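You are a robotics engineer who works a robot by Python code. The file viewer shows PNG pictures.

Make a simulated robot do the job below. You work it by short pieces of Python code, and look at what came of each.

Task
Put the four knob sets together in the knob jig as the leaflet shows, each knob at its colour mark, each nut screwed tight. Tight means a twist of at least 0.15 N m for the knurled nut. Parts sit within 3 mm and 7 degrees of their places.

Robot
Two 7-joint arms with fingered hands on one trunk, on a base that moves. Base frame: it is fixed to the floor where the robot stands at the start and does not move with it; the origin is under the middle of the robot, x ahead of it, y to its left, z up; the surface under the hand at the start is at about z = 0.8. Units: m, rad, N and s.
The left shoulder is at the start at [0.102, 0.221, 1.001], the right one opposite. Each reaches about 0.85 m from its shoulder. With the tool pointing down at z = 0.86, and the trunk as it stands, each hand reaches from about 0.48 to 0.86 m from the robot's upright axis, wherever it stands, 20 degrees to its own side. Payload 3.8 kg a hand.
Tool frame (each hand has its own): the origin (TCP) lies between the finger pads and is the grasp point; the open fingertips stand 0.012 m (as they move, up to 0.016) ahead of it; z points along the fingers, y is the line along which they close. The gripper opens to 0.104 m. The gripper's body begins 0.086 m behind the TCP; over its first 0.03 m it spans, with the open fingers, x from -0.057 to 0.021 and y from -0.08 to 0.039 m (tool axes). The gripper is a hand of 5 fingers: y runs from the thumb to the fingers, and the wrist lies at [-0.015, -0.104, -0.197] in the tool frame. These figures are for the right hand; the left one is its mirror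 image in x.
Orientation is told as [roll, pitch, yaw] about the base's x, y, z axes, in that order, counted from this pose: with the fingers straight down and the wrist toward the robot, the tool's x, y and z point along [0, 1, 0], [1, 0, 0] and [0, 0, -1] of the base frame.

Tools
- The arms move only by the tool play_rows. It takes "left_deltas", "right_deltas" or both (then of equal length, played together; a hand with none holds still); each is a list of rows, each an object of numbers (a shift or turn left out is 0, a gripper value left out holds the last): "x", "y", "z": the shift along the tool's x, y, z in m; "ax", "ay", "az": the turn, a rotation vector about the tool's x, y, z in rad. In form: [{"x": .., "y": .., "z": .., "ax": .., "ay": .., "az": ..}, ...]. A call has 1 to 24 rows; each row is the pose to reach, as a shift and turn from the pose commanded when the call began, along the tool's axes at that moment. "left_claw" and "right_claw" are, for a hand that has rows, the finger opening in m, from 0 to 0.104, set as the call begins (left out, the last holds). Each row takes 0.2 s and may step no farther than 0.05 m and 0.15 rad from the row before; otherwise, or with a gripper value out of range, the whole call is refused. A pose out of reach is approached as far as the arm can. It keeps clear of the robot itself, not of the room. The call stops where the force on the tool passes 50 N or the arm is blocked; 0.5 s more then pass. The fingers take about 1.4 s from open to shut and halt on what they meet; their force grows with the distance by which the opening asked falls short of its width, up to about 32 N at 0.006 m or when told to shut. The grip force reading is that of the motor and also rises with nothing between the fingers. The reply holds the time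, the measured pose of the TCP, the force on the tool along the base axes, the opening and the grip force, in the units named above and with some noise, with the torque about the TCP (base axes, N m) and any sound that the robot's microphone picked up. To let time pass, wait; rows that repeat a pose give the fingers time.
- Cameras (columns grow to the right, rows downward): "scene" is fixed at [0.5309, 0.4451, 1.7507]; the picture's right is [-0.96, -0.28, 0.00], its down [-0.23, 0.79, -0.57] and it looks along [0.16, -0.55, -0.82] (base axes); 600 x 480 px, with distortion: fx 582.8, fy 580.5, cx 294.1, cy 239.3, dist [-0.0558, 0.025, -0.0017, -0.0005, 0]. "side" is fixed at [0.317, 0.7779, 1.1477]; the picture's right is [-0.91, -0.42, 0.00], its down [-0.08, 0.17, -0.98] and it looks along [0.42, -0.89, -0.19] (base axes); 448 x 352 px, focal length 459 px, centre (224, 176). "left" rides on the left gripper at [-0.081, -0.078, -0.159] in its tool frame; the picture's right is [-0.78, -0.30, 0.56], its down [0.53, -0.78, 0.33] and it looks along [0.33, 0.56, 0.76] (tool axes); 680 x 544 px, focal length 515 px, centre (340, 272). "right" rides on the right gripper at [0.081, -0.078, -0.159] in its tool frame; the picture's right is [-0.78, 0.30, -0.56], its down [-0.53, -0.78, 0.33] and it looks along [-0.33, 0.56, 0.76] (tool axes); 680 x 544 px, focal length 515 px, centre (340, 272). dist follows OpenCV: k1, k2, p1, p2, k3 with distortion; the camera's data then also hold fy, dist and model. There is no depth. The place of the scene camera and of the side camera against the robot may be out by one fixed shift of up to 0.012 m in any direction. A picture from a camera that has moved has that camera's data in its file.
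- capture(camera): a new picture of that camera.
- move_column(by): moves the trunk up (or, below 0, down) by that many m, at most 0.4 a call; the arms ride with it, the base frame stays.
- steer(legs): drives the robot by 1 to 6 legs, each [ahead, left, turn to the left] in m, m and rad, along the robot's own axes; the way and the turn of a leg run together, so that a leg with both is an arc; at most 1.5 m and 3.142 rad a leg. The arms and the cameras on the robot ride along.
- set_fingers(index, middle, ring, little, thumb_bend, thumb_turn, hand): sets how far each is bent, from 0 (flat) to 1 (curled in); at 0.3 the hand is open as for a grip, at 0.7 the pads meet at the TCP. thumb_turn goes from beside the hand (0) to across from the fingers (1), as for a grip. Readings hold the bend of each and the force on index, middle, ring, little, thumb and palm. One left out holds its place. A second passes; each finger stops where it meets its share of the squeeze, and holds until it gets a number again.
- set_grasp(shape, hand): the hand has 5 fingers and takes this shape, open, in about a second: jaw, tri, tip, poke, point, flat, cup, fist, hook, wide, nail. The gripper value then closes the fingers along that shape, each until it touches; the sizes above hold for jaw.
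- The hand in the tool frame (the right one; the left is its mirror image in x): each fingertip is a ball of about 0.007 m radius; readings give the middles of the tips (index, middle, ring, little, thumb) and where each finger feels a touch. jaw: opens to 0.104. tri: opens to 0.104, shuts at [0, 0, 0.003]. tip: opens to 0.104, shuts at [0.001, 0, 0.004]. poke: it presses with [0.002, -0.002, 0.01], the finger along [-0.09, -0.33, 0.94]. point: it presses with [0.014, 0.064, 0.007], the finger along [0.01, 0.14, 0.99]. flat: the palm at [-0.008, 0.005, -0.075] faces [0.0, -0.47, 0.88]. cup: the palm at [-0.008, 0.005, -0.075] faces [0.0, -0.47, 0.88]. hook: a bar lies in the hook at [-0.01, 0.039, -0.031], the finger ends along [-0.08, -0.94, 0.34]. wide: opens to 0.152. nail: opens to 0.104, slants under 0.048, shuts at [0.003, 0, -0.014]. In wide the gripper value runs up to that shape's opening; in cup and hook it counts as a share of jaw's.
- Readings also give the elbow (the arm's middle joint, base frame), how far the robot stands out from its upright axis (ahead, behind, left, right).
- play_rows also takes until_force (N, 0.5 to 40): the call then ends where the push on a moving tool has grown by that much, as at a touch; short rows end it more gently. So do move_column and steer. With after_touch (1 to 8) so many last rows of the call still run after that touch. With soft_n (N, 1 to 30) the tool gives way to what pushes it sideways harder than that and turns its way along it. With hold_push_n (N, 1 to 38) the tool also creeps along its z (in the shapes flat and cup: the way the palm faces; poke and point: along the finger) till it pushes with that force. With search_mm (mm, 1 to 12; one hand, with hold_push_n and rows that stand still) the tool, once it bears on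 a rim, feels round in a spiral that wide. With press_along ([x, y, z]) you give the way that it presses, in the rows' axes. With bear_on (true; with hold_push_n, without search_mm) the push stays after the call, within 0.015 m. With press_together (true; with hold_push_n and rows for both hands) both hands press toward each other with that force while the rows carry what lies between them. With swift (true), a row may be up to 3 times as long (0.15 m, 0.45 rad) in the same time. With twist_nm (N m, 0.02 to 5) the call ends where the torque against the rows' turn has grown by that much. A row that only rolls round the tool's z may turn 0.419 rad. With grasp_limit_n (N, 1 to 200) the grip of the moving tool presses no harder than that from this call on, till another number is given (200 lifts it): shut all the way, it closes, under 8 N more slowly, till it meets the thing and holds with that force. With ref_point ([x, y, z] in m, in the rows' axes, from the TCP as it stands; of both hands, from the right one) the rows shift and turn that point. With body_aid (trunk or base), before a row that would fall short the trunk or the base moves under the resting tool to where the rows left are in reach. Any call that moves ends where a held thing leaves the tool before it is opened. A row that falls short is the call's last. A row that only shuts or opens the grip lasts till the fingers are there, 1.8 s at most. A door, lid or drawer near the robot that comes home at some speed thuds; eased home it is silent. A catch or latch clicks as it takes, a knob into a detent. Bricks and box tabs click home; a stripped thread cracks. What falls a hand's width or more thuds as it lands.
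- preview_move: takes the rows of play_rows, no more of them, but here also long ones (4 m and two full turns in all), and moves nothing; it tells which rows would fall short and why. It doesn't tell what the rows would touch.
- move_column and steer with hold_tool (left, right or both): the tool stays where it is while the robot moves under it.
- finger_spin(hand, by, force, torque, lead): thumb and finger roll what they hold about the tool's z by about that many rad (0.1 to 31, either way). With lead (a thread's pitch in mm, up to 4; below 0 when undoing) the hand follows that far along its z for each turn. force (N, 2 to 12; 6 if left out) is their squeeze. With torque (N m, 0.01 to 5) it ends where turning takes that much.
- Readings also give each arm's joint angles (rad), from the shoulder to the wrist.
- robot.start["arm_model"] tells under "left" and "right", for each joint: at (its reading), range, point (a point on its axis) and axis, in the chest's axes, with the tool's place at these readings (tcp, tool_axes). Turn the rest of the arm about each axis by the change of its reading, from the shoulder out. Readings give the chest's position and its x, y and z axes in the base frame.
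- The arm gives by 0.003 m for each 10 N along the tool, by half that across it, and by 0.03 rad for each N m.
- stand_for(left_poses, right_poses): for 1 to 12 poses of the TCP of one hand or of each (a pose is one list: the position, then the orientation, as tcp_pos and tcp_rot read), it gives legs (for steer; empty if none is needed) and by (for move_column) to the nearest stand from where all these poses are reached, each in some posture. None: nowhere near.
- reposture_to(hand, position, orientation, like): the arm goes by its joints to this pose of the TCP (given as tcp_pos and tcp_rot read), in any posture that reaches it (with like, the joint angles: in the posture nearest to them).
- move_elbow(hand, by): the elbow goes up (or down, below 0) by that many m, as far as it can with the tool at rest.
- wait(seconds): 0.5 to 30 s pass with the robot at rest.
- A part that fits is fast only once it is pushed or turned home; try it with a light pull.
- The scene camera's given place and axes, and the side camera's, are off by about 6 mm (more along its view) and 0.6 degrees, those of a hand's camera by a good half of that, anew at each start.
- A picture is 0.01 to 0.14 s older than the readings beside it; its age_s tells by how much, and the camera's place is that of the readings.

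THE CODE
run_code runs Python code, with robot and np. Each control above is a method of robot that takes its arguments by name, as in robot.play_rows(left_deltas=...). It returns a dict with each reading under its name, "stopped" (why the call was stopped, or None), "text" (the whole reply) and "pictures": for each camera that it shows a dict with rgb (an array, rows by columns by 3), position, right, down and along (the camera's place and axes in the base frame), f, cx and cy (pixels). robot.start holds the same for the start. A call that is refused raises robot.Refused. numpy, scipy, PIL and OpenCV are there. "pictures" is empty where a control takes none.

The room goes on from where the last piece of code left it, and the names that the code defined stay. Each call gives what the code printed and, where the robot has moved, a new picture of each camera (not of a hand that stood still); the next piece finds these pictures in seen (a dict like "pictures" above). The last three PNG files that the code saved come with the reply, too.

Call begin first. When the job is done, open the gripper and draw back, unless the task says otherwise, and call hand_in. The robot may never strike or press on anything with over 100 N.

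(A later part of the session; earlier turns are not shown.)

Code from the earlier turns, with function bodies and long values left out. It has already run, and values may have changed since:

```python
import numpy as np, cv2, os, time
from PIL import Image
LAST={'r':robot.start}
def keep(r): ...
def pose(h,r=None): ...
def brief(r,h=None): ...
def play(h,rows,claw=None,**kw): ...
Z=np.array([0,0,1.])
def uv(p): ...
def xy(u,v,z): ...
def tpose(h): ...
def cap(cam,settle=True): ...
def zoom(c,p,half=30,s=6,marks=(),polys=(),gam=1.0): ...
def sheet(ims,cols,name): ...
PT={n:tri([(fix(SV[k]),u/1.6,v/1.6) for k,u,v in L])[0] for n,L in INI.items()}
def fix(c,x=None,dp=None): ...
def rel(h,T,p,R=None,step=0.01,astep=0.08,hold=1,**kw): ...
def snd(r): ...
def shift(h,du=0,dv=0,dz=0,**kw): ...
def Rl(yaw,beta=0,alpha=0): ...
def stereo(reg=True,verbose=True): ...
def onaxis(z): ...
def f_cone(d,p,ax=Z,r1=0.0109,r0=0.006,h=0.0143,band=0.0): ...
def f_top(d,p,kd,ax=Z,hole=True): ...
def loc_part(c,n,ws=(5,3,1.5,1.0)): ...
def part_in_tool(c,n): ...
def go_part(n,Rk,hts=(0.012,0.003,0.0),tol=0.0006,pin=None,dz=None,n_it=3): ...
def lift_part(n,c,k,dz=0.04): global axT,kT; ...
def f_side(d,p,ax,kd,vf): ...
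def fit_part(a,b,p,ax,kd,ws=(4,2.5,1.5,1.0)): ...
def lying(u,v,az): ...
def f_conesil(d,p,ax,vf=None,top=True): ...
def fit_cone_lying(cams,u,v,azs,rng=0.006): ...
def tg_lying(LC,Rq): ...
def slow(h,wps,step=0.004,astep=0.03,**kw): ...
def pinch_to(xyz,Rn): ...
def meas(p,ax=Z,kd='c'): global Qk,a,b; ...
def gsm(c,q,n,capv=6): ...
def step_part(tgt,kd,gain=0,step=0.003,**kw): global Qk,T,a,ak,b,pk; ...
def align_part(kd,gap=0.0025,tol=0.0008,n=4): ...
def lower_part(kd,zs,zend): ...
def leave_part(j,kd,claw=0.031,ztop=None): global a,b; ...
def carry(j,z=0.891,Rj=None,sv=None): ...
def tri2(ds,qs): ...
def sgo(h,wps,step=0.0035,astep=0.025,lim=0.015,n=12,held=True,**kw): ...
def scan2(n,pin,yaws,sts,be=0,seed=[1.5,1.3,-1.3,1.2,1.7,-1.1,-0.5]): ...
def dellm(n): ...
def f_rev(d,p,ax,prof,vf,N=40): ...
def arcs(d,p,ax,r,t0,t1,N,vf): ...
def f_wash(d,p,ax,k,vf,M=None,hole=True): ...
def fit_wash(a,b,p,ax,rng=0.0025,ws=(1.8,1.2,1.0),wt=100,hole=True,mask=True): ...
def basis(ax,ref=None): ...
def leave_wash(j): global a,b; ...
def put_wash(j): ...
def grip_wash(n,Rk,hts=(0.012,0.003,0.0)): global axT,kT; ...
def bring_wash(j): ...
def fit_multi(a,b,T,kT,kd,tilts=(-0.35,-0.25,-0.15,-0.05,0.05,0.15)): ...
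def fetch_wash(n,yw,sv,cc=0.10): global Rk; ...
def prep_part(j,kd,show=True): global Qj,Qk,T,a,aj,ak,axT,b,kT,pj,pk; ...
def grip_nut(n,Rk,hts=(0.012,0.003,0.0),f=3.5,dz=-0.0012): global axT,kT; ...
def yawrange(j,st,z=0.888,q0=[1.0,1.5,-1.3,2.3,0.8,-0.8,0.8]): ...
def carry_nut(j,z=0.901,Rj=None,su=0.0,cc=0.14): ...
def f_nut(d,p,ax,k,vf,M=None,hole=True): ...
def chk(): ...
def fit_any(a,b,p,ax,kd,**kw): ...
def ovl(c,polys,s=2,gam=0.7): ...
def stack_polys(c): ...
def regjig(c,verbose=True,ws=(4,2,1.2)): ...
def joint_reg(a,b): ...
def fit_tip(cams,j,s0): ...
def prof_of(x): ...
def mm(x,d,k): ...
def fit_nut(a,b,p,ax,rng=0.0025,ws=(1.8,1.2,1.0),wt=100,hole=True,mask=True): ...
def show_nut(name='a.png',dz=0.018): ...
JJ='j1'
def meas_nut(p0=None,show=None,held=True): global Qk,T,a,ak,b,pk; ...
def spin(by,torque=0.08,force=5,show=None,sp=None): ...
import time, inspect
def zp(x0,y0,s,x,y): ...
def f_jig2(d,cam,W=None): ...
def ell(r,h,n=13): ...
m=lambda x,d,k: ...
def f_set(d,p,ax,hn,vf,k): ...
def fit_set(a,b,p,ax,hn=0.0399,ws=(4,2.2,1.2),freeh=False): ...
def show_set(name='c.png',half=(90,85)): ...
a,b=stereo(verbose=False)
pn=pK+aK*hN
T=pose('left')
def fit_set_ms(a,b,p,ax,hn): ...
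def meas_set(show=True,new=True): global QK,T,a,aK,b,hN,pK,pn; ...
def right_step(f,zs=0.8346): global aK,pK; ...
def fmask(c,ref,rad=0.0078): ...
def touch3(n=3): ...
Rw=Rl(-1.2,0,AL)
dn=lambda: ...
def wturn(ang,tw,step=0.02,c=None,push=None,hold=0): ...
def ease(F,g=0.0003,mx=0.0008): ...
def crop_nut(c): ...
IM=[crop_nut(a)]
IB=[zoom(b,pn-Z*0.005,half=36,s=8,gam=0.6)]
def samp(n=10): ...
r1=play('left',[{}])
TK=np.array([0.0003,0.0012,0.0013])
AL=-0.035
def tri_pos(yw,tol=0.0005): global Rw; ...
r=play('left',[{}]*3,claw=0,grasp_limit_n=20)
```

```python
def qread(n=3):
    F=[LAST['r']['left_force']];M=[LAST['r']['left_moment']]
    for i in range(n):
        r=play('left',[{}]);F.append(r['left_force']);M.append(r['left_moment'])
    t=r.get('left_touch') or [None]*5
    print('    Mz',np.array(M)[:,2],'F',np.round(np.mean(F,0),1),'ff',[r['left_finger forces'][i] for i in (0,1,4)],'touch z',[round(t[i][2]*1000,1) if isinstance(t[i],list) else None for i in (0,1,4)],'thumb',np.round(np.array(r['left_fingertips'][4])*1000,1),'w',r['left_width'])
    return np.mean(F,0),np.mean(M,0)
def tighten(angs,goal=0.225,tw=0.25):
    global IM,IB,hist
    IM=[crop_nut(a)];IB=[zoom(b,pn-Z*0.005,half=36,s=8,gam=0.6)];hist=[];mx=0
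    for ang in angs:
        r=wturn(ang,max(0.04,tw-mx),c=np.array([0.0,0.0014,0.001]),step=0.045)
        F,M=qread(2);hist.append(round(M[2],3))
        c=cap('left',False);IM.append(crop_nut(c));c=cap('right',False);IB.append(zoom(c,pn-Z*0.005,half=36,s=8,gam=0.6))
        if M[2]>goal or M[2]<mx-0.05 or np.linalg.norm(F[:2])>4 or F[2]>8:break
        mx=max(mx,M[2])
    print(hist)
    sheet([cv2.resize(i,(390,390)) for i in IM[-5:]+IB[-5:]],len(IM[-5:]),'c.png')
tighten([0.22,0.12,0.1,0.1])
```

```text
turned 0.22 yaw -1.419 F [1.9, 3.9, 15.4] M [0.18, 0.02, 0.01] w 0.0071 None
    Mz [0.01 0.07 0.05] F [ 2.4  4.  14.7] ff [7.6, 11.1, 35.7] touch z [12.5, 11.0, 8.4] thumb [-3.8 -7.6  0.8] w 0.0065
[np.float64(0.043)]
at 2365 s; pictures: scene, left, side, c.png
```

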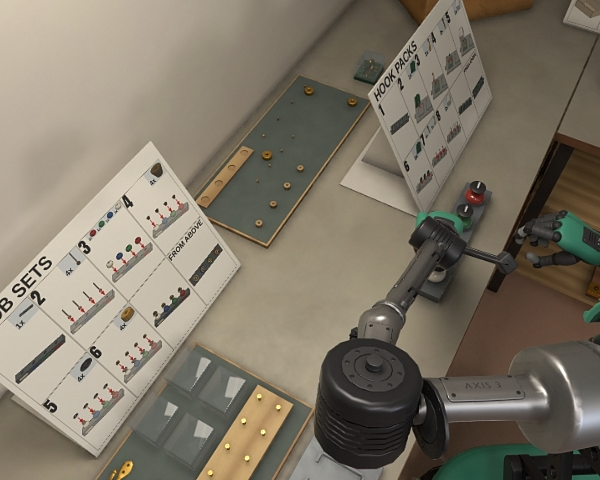

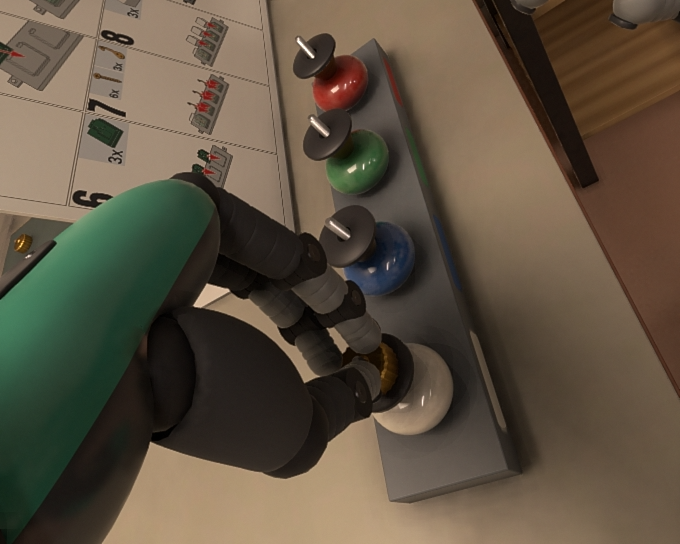

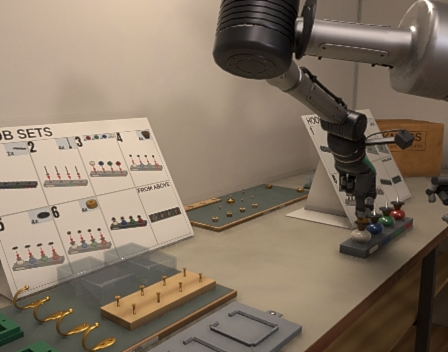

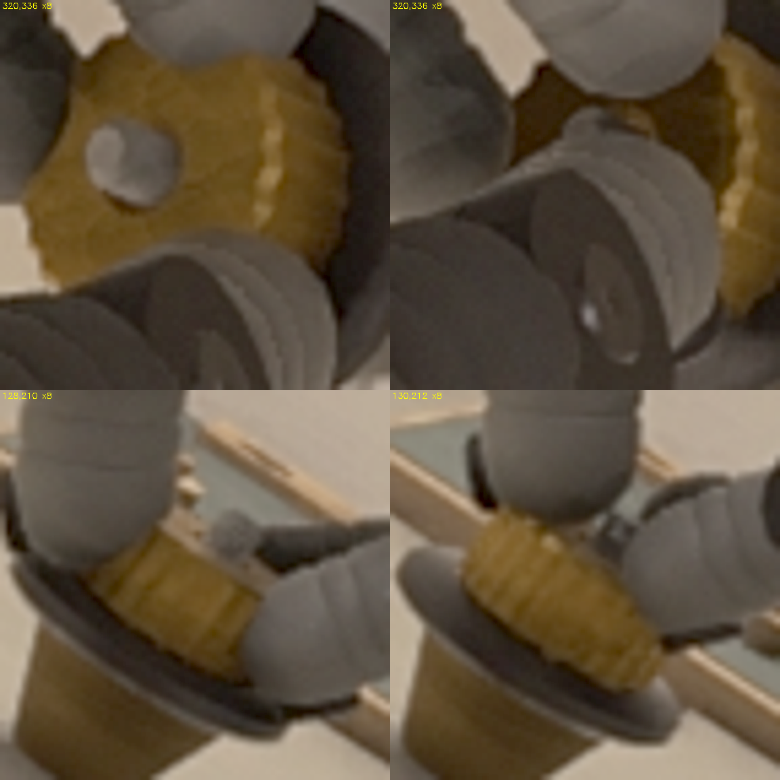

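```python
r=play('left',[{'z':-0.002},{'z':-0.004},{'z':-0.005},{'z':-0.005}],claw=0.034);brief(r,'left');snd(r)
r=play('left',[{}]*2);brief(r,'left')
meas_set()
```

```text
left t 2366.6 p [0.4469, -0.1645, 0.8789] rot [0.006, -0.042, -1.665] F [-0.1, 0.5, -0.6] M [-0.02, 0.02, -0.03] w 0.0357 gf 0.0 stop None
left t 2367.1 p [0.4469, -0.1644, 0.8791] rot [0.006, -0.042, -1.665] F [-0.1, 1.1, 0.1] M [0.01, -0.01, 0.03] w 0.0346 gf 0.0 stop None
  knob [-1.4 -0.3] z 0.8352 axis [ 0.027 -0.002] deg 1.6 hN 0.0399 [(37, 116, 0.58), (67, 116, 0.36)] nut in tool [0.1 0.3 5.2] axis in tool [0.032 0.048]
at 2368 s; pictures: scene, left, side, c.png
```

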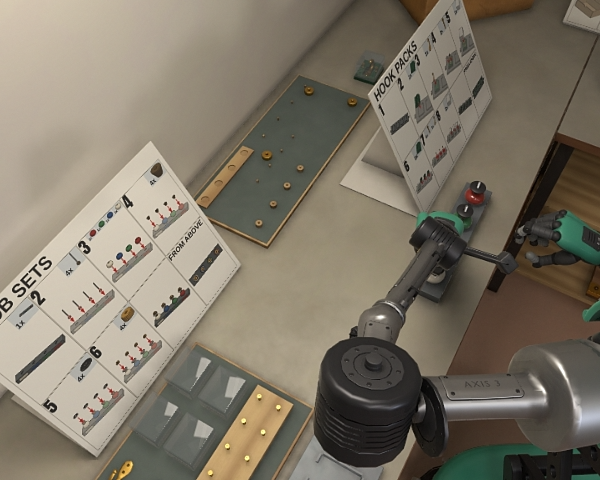

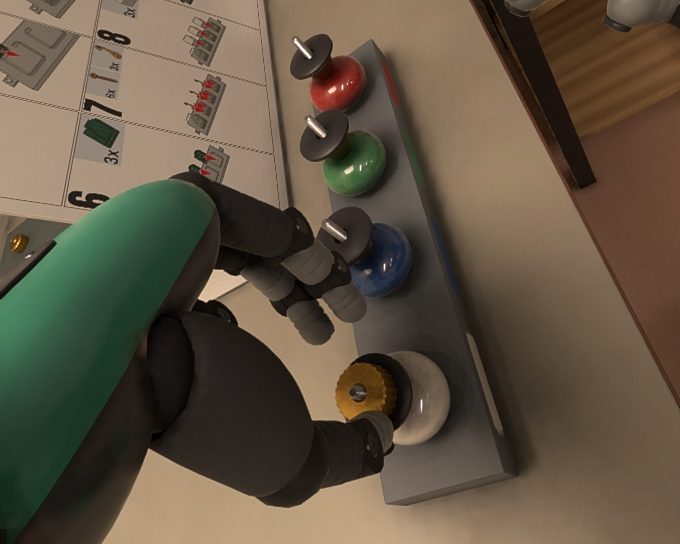

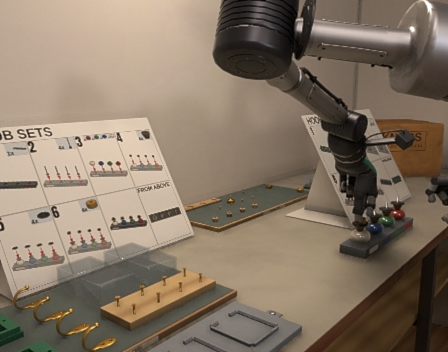

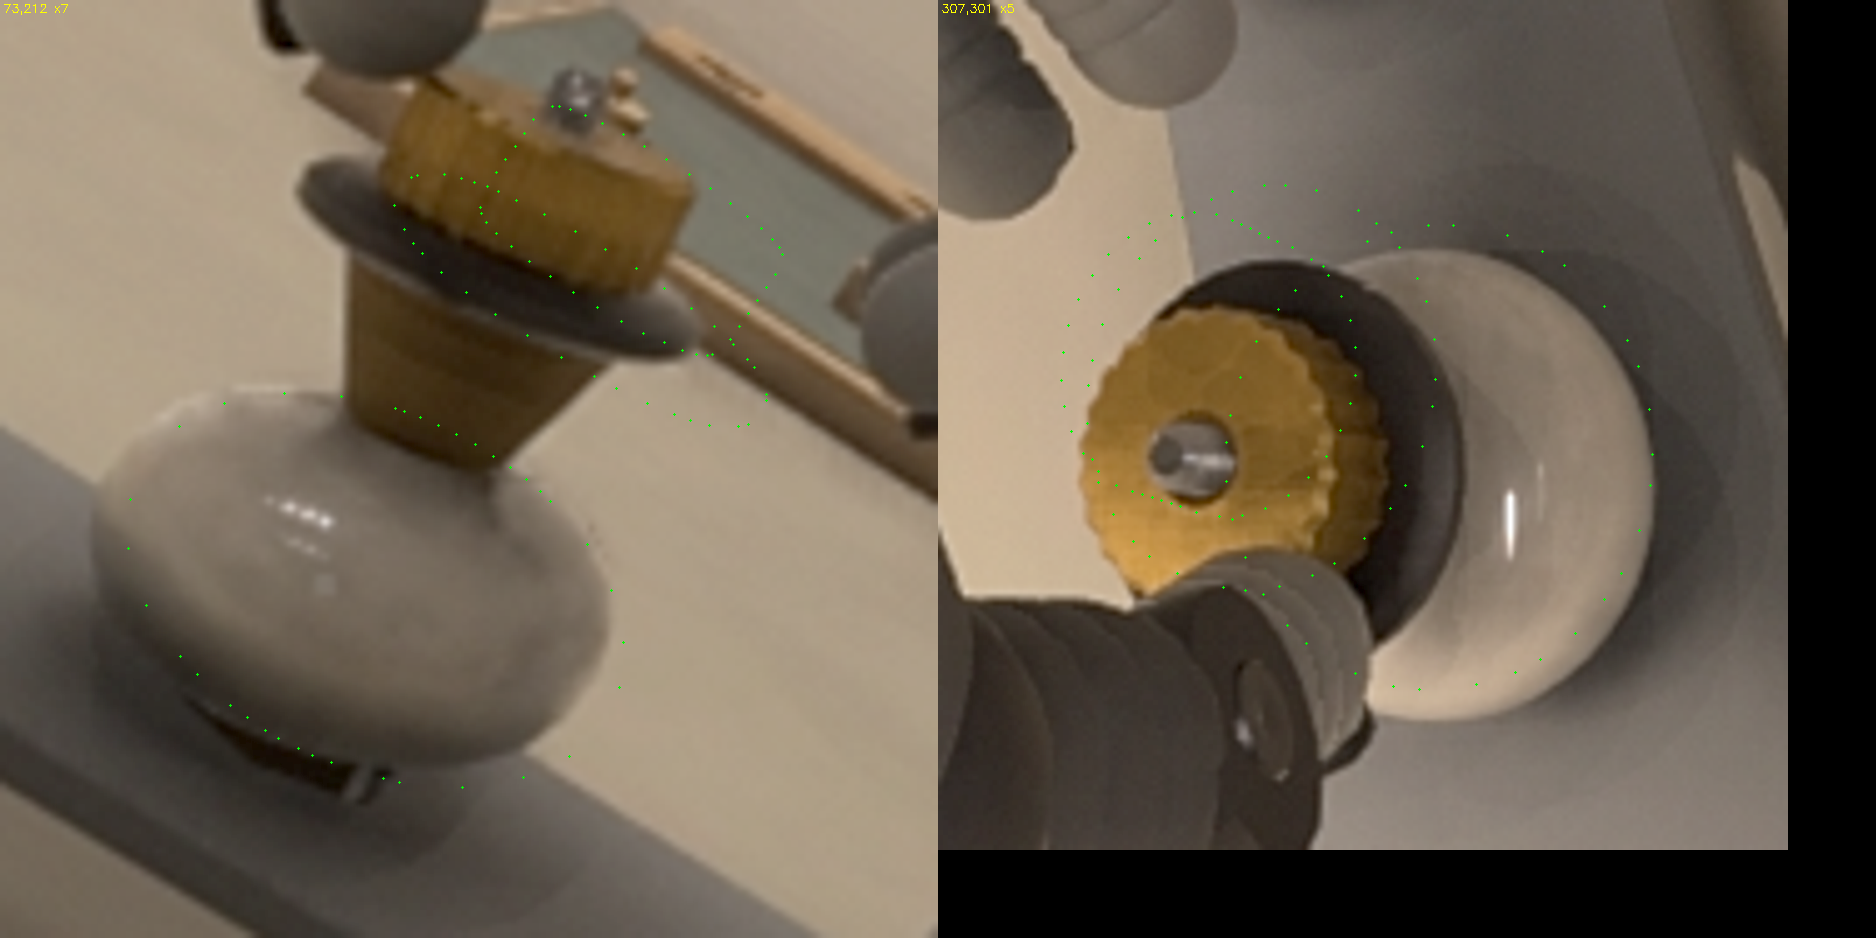

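```python
def fit_set_glob(a,b,hn=0.0401,rng=0.42,st=0.02):
    """search over tilts, the head staying in its pocket"""
    cs=[fmask(a,a),fmask(b,a)];ds=[fix(c) for c in cs];ph0=np.r_[PT[JJ][:2]+xy(-0.0003,-0.0006,0)[:2],0.8222];res=[]
    for du in np.arange(-rng,rng+1e-6,st):
        for dv in np.arange(-rng,rng+1e-6,st):
            s=np.hypot(du,dv)
            if s>rng:continue
            ax=xy(du,dv,np.sqrt(1-s*s));p=ph0+xy(du,dv,0)*0.004+Z*0.007*s+ax*0.012
            sc=sum(gsm(c,*f_set(d,p,ax,hn,(p,ax),k)) for k,(c,d) in enumerate(zip(cs,ds)));res.append((sc,p,ax))
    res.sort(key=lambda r:-r[0]);best=None
    for sc,p,ax in res[:4]:
        p1,a1,h1,info,Q=fit_set(a,b,p,ax,hn,ws=(3.5,2.2,1.5,1.2),freeh=True)
        s=sum(gsm(c,*f_set(d,p1,a1,h1,(p1,a1),k)) for k,(c,d) in enumerate(zip(cs,ds)))
        if best is None or s>best[0]:best=(s,p1,a1,h1,info,Q)
    return best
t0=time.time();s,pK,aK,hN,info,QK=fit_set_glob(a,b,st=0.03);print(s,time.time()-t0)
meas_set(True,False);touch3(3)
```

```text
8.892899 14.190862655639648
  knob [-0.3  1.8] z 0.835 axis [-0.009  0.162] deg 9.4 hN 0.0399 [(81, 116, 0.24), (101, 116, 0.44)] nut in tool [ 1.1 -8.4  5.5] axis in tool [ 0.021 -0.121]
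  touch [[nan, nan, nan], [nan, nan, nan], [nan, nan, nan]] ff [0.1, 0.0, 0.1] w 0.0346 tips [[-9.3, 24.3, 3.7], [9.6, 24.6, 3.9], [-0.2, -24.7, 3.6]] F [-0.32 -0.11 -0.11] M [ 0.003  0.007 -0.007] z 0.8789
at 2369 s; pictures: scene, side, c.png
```

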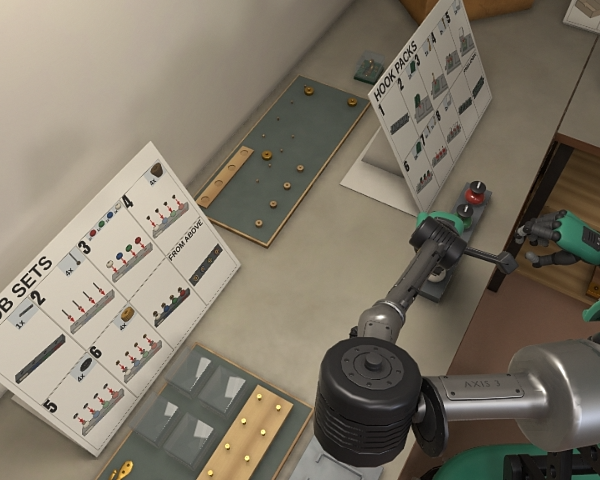

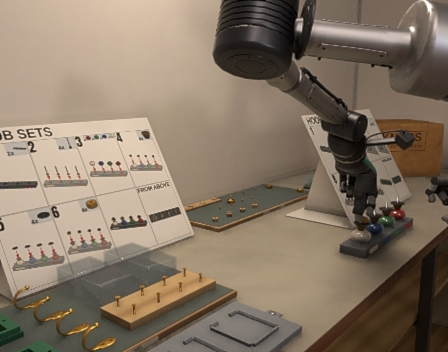

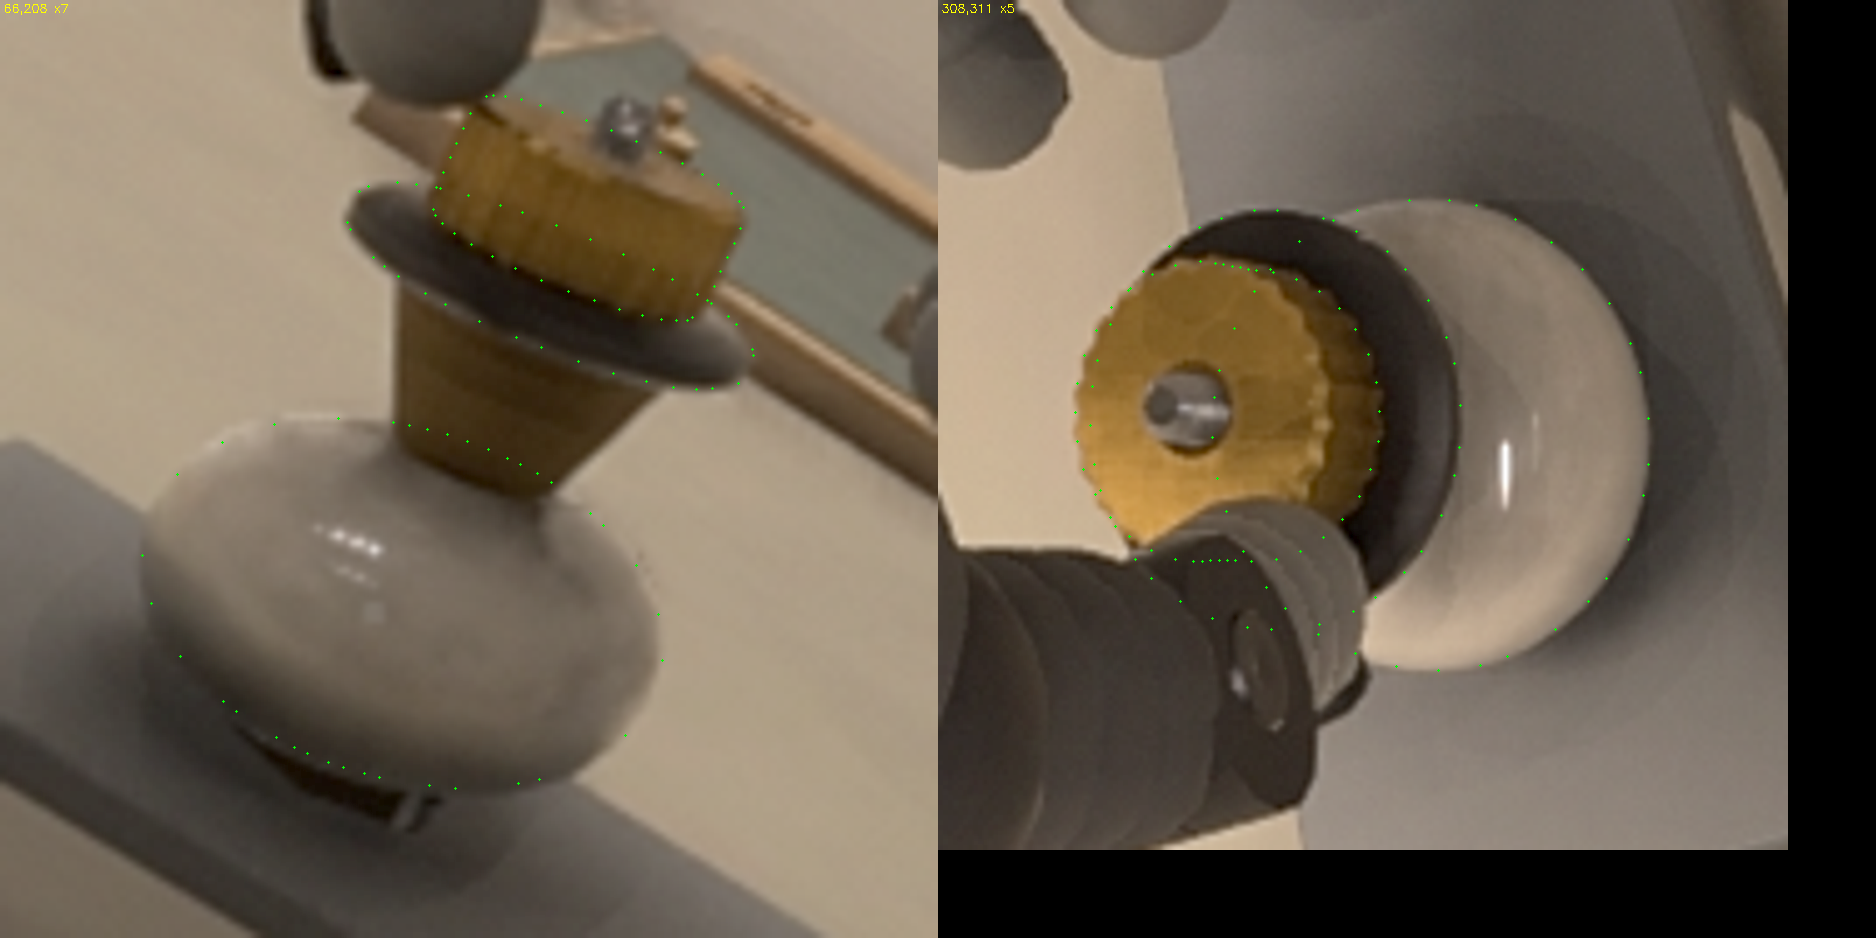

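```python
r=shift('left',dv=-0.005,dz=-0.001,step=0.0007,until_force=1.5);brief(r,'left')
a,b=stereo(verbose=False)
s,pK,aK,hN,info,QK=fit_set_glob(a,b,rng=0.18,st=0.03);meas_set(True,False)
```

```text
left t 2371.2 p [0.447, -0.1687, 0.8803] rot [0.006, -0.04, -1.663] F [0.6, -0.9, 0.7] M [0.0, 0.02, 0.03] w 0.0343 gf 0.0 stop None
  knob [-0.5 -0.8] z 0.8341 axis [-0.002  0.006] deg 0.4 hN 0.0399 [(81, 116, 0.29), (101, 116, 0.38)] nut in tool [ 0.3 -4.1  5.8] axis in tool [0.004 0.034]
at 2372 s; pictures: scene, left, side, c.png
```

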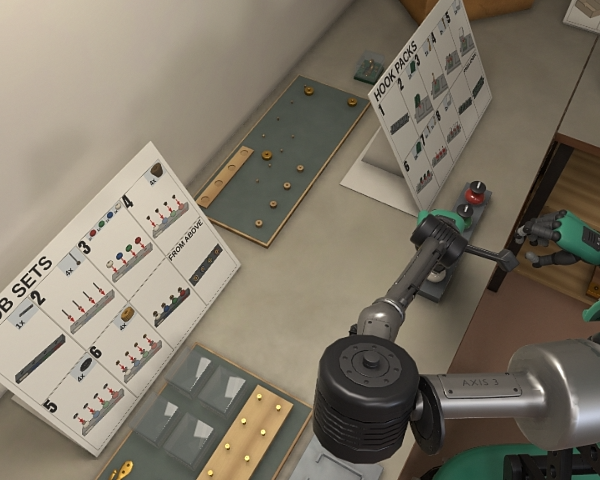

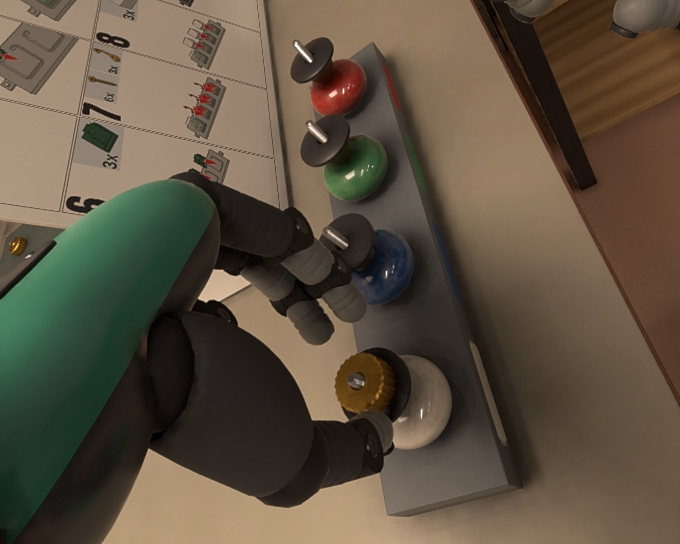

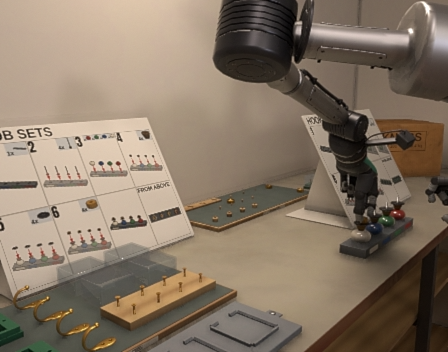

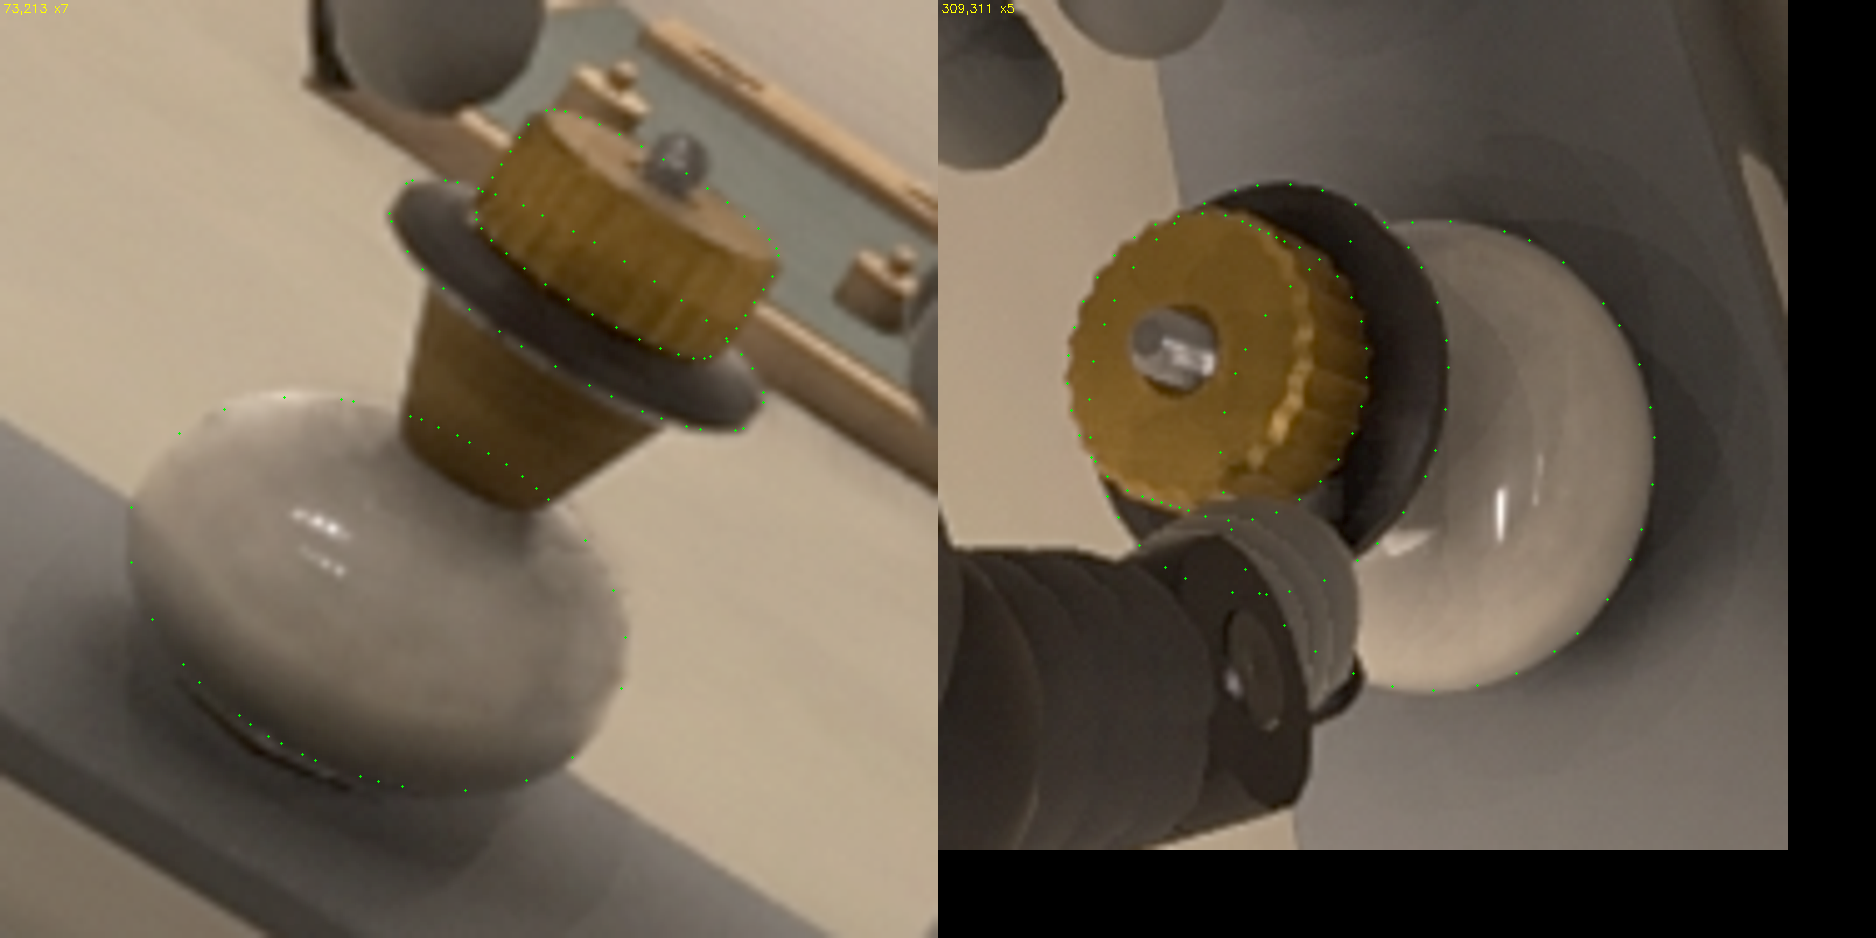

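```python
r=shift('left',dv=0.004,dz=0.003,step=0.001)
r=shift('left',dz=0.025,step=0.003)
r=keep(robot.set_grasp(shape='jaw',hand='left'))
for w in (0.034,0.02,0.011,0.034):
    r=play('left',[{}]*3,claw=w);print(w,np.round(np.array(r['left_fingertips'])*1000,1).tolist(), r['left_width'],r['left_bend'])
meas_set(False)
Image.fromarray(b['rgb']).save('b.png')
```

```text
0.034 [[-6.5, 23.3, 4.0], [10.6, 23.9, 3.3], [26.8, 24.8, 0.4], [43.5, 27.4, -11.9], [0.7, -25.6, 2.8]] 0.035 [0.58, 0.57, 0.57, 0.56, 0.56, 1.0]
0.02 [[-6.4, 16.6, 4.1], [11.1, 18.0, 4.1], [27.2, 17.8, 0.0], [42.6, 20.4, -12.5], [-0.1, -16.3, 3.0]] 0.0208 [0.63, 0.62, 0.62, 0.62, 0.62, 1.0]
0.011 [[-5.9, 12.9, 3.6], [10.7, 12.8, 4.1], [27.0, 13.3, -0.4], [41.4, 14.5, -11.4], [0.1, -13.6, 3.0]] 0.0109 [0.67, 0.66, 0.66, 0.66, 0.66, 1.0]
0.034 [[-6.3, 24.1, 4.3], [11.6, 24.0, 3.9], [27.1, 23.8, -0.3], [42.7, 26.0, -12.2], [-0.3, -24.3, 2.9]] 0.0337 [0.58, 0.57, 0.57, 0.57, 0.57, 1.0]
  knob [-0.4 -0.6] z 0.8341 axis [-0.006 -0.001] deg 0.4 hN 0.04 [(89, 116, 0.24), (104, 116, 0.42)] nut in tool [ 0.1 -1.3 34.3] axis in tool [-0.002  0.04 ]
at 2383 s; pictures: scene, left, side, b.png
```

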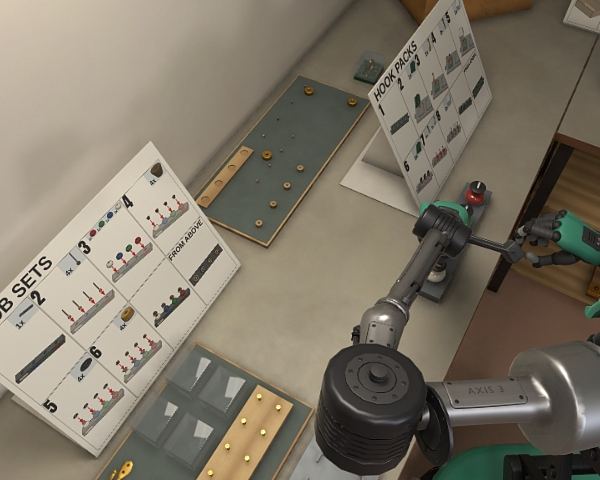

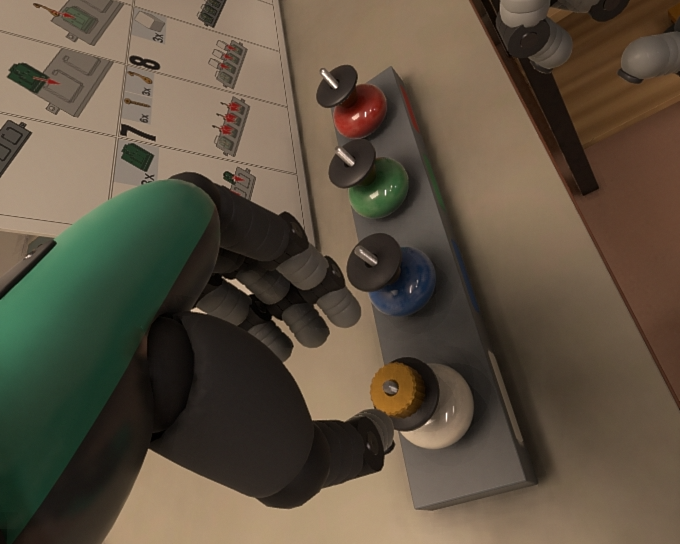

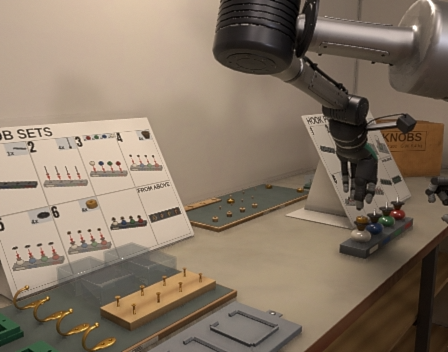

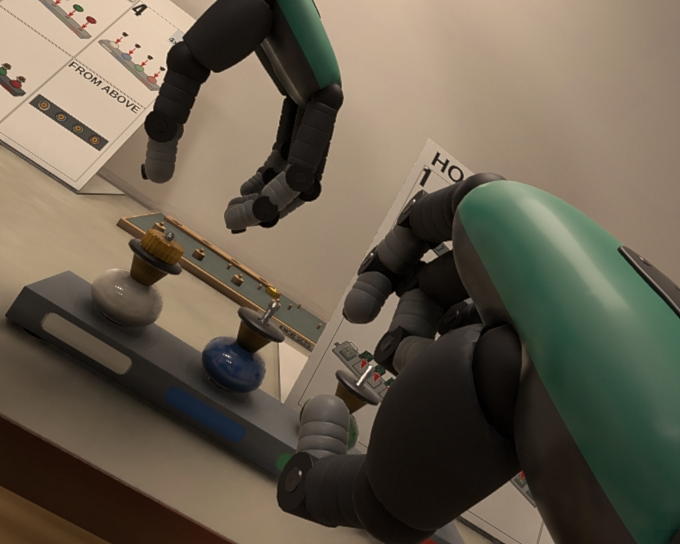

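```python
TK=np.array([0.0022,0.0012,0.0008]);AL=-0.10
Rw=Rl(-1.2,0,AL)
r=rel('left',T,pn-Rw@TK+Z*0.012,Rw,step=0.003,astep=0.04,until_force=1.5);meas_set(False)
r=rel('left',T,pn-Rw@TK+Z*0.003,Rw,step=0.002,until_force=1.5);meas_set(False)
tri_pos(-1.2)
r=play('left',[{}]*3,claw=0,grasp_limit_n=6);snd(r)
touch3(2)
r=play('left',[{}]*6,hold_push_n=3.5,press_along=dn());brief(r,'left')
_,F,M=touch3(3);meas_set()
```

```text
knob [-0.4 -0.8] z 0.8341 axis [-0.004  0.005] deg 0.4 hN 0.04 [(82, 116, 0.22), (99, 116, 0.32)] nut in tool [ 2.3  0.8 12.3] axis in tool [-0.     0.092]
  knob [-0.4 -0.8] z 0.8342 axis [-0.005  0.006] deg 0.4 hN 0.0399 [(88, 116, 0.29), (100, 116, 0.33)] nut in tool [ 2.  -0.   4.4] axis in tool [-0.001  0.091]
  knob [-0.4 -0.7] z 0.8341 axis [-0.004  0.001] deg 0.2 hN 0.04 [(82, 116, 0.25), (101, 116, 0.37)] nut in tool [2.  1.7 0.7] axis in tool [-0.002  0.095]
  knob [-0.6 -0.9] z 0.834 axis [0.005 0.008] deg 0.6 hN 0.04 [(86, 116, 0.37), (104, 116, 0.32)] nut in tool [2.1 1.2 1.2] axis in tool [0.002 0.102]
  touch [[-5.3, 11.9, 7.6], [8.2, 4.9, 11.8], [-0.1, -6.0, 3.2]] ff [9.2, 2.0, 5.0] w 0.0029 tips [[-5.3, 11.6, 4.2], [12.1, 7.9, 5.0], [0.0, -8.1, 2.6]] F [-0.14 -1.03  8.04] M [-0.135  0.015  0.   ] z 0.8789
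left t 2394.7 p [0.4444, -0.1632, 0.8795] rot [-0.008, -0.107, -1.444] F [0.5, -0.1, 3.9] M [-0.06, 0.02, 0.03] w 0.002 gf 6.1 stop None
  touch [[-6.1, 11.9, 8.8], [7.8, 4.1, 11.9], [-0.4, -6.3, 4.1]] ff [7.8, 1.5, 4.5] w 0.002 tips [[-6.2, 11.9, 4.9], [12.2, 6.4, 3.9], [0.0, -8.1, 2.6]] F [ 0.17 -0.7   3.7 ] M [-0.057 -0.003  0.017] z 0.8795
  knob [-1.3 -0.8] z 0.8337 axis [ 0.035 -0.025] deg 2.5 hN 0.0404 [(28, 116, 0.36), (43, 116, 0.41)] nut in tool [2.7 1.7 5.2] axis in tool [0.017 0.143]
at 2397 s; pictures: scene, left, side, c.png
```

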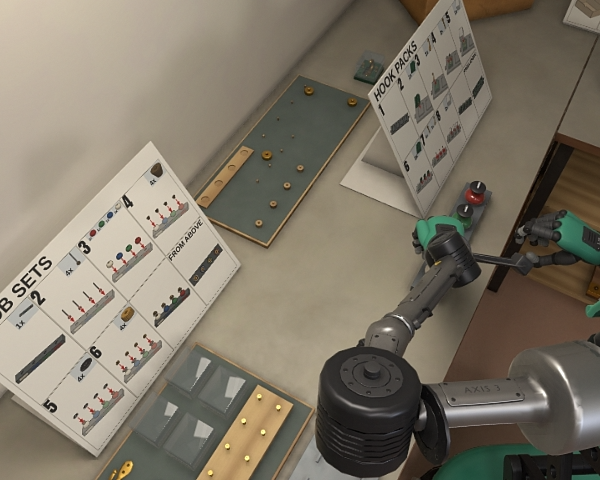

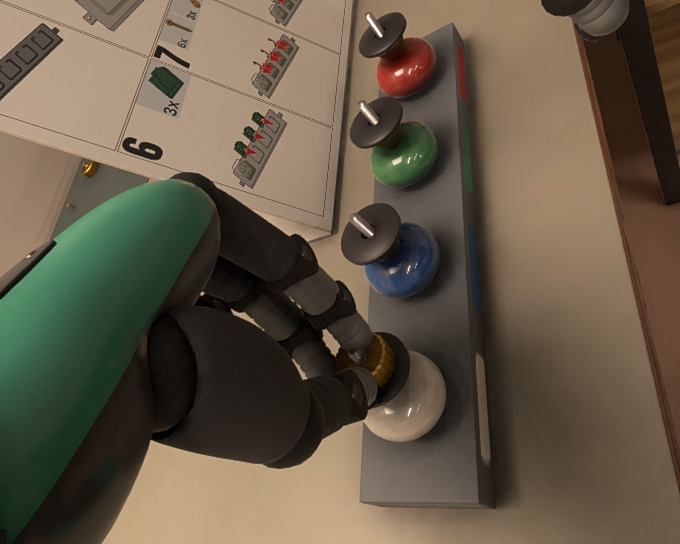

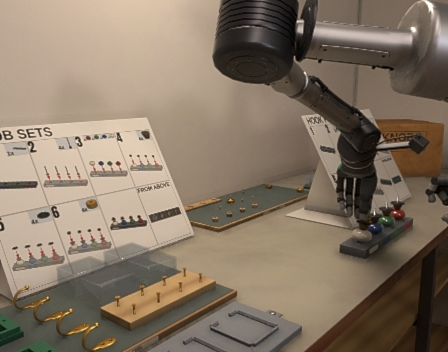

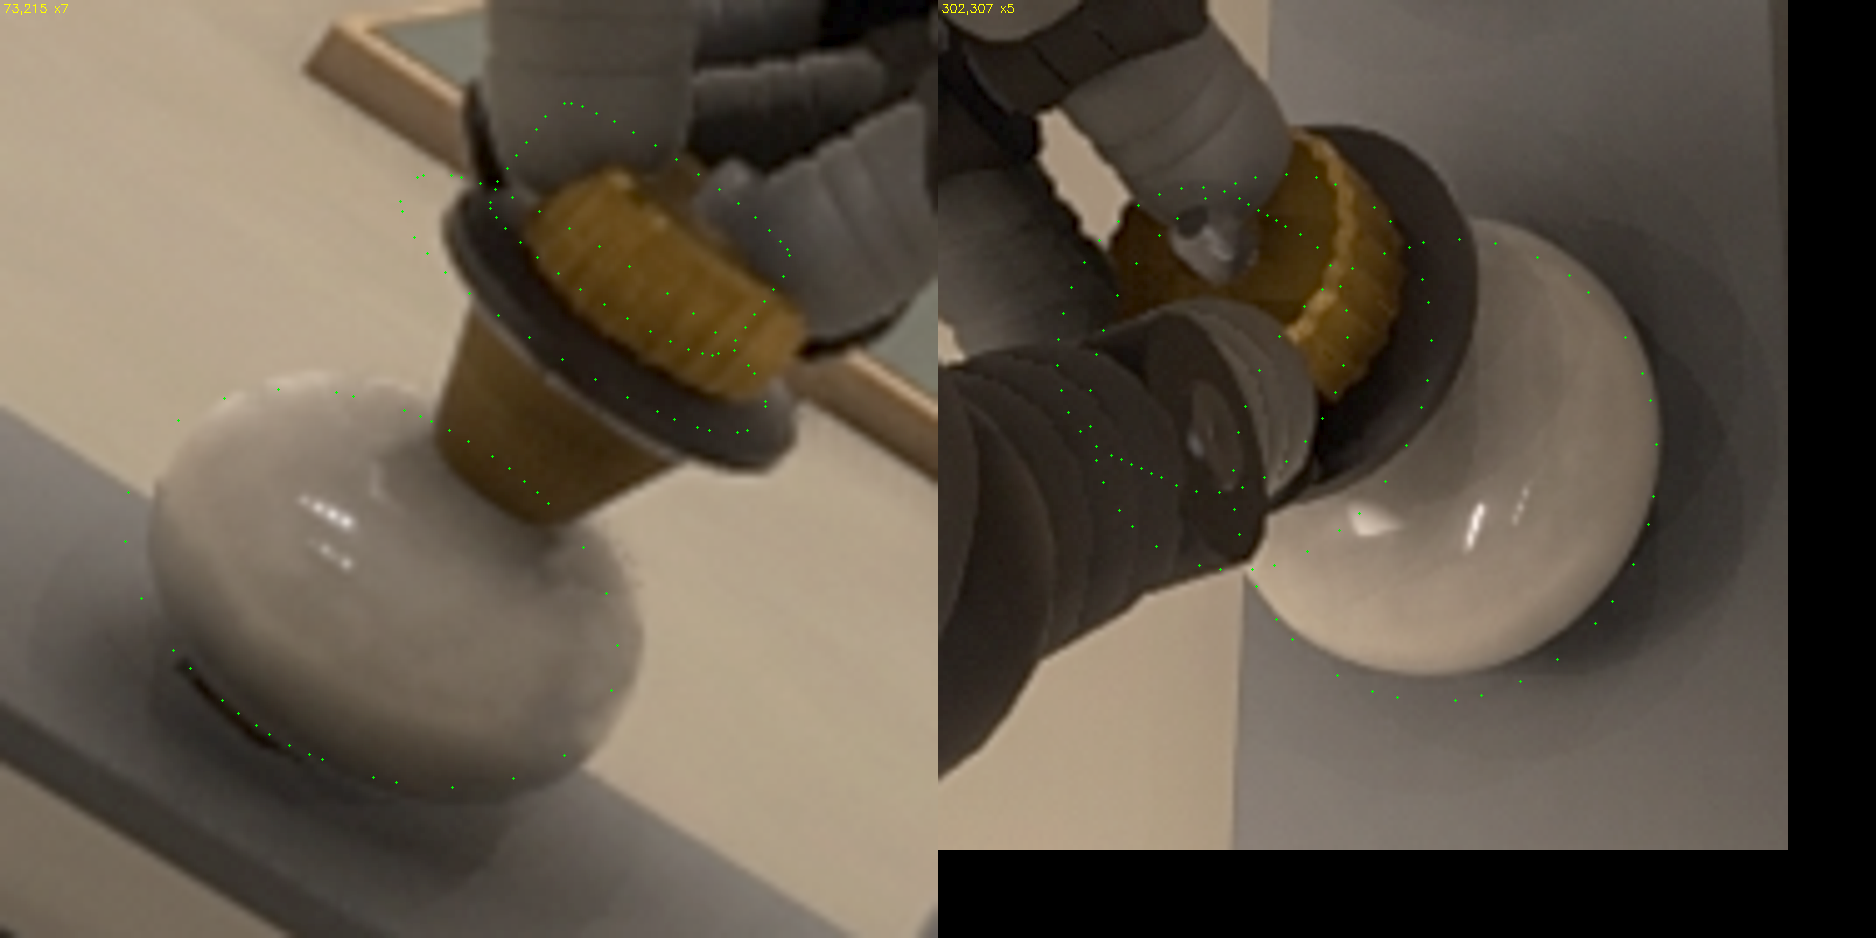

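```python
s,pK,aK,hN,info,QK=fit_set_glob(a,b,rng=0.18,st=0.03);meas_set(False,False)
d=-(pn-np.r_[PT[JJ][:2]+xy(-0.0005,-0.0005,0)[:2],pn[2]]);print(np.round(uv(d)*1000,1))
r=rel('left',T,T[0]+d+Z*0.0012,step=0.001);brief(r,'left')
r=play('left',[{'z':-0.0005},{'z':-0.001},{'z':-0.001},{'z':-0.001},{'z':-0.001}],claw=0.030);brief(r,'left');snd(r)
a,b=stereo(verbose=False)
s,pK,aK,hN,info,QK=fit_set_glob(a,b,rng=0.18,st=0.03);meas_set(True,False)
```

```text
knob [-1.6 -2.5] z 0.8348 axis [-0.09  -0.107] deg 8.0 hN 0.04 [(60, 116, 0.28), (70, 116, 0.35)] nut in tool [-4.   4.4  5.2] axis in tool [-0.13   0.171]
[ 4.7  6.2 -0. ]
left t 2398.6 p [0.4505, -0.1593, 0.8802] rot [-0.004, -0.105, -1.444] F [0.6, 0.8, 3.7] M [-0.03, -0.03, 0.0] w 0.0015 gf 6.3 stop None
left t 2400.4 p [0.4511, -0.1586, 0.8802] rot [-0.007, -0.103, -1.445] F [0.2, -0.6, -0.9] M [0.01, 0.0, -0.01] w 0.0315 gf 0.1 stop None
  knob [-0.4 -0.6] z 0.8342 axis [-0.     0.006] deg 0.3 hN 0.0399 [(89, 116, 0.35), (102, 116, 0.37)] nut in tool [-4.9  3.9  6.5] axis in tool [-0.004  0.098]
at 2401 s; pictures: scene, left, side, c.png
```

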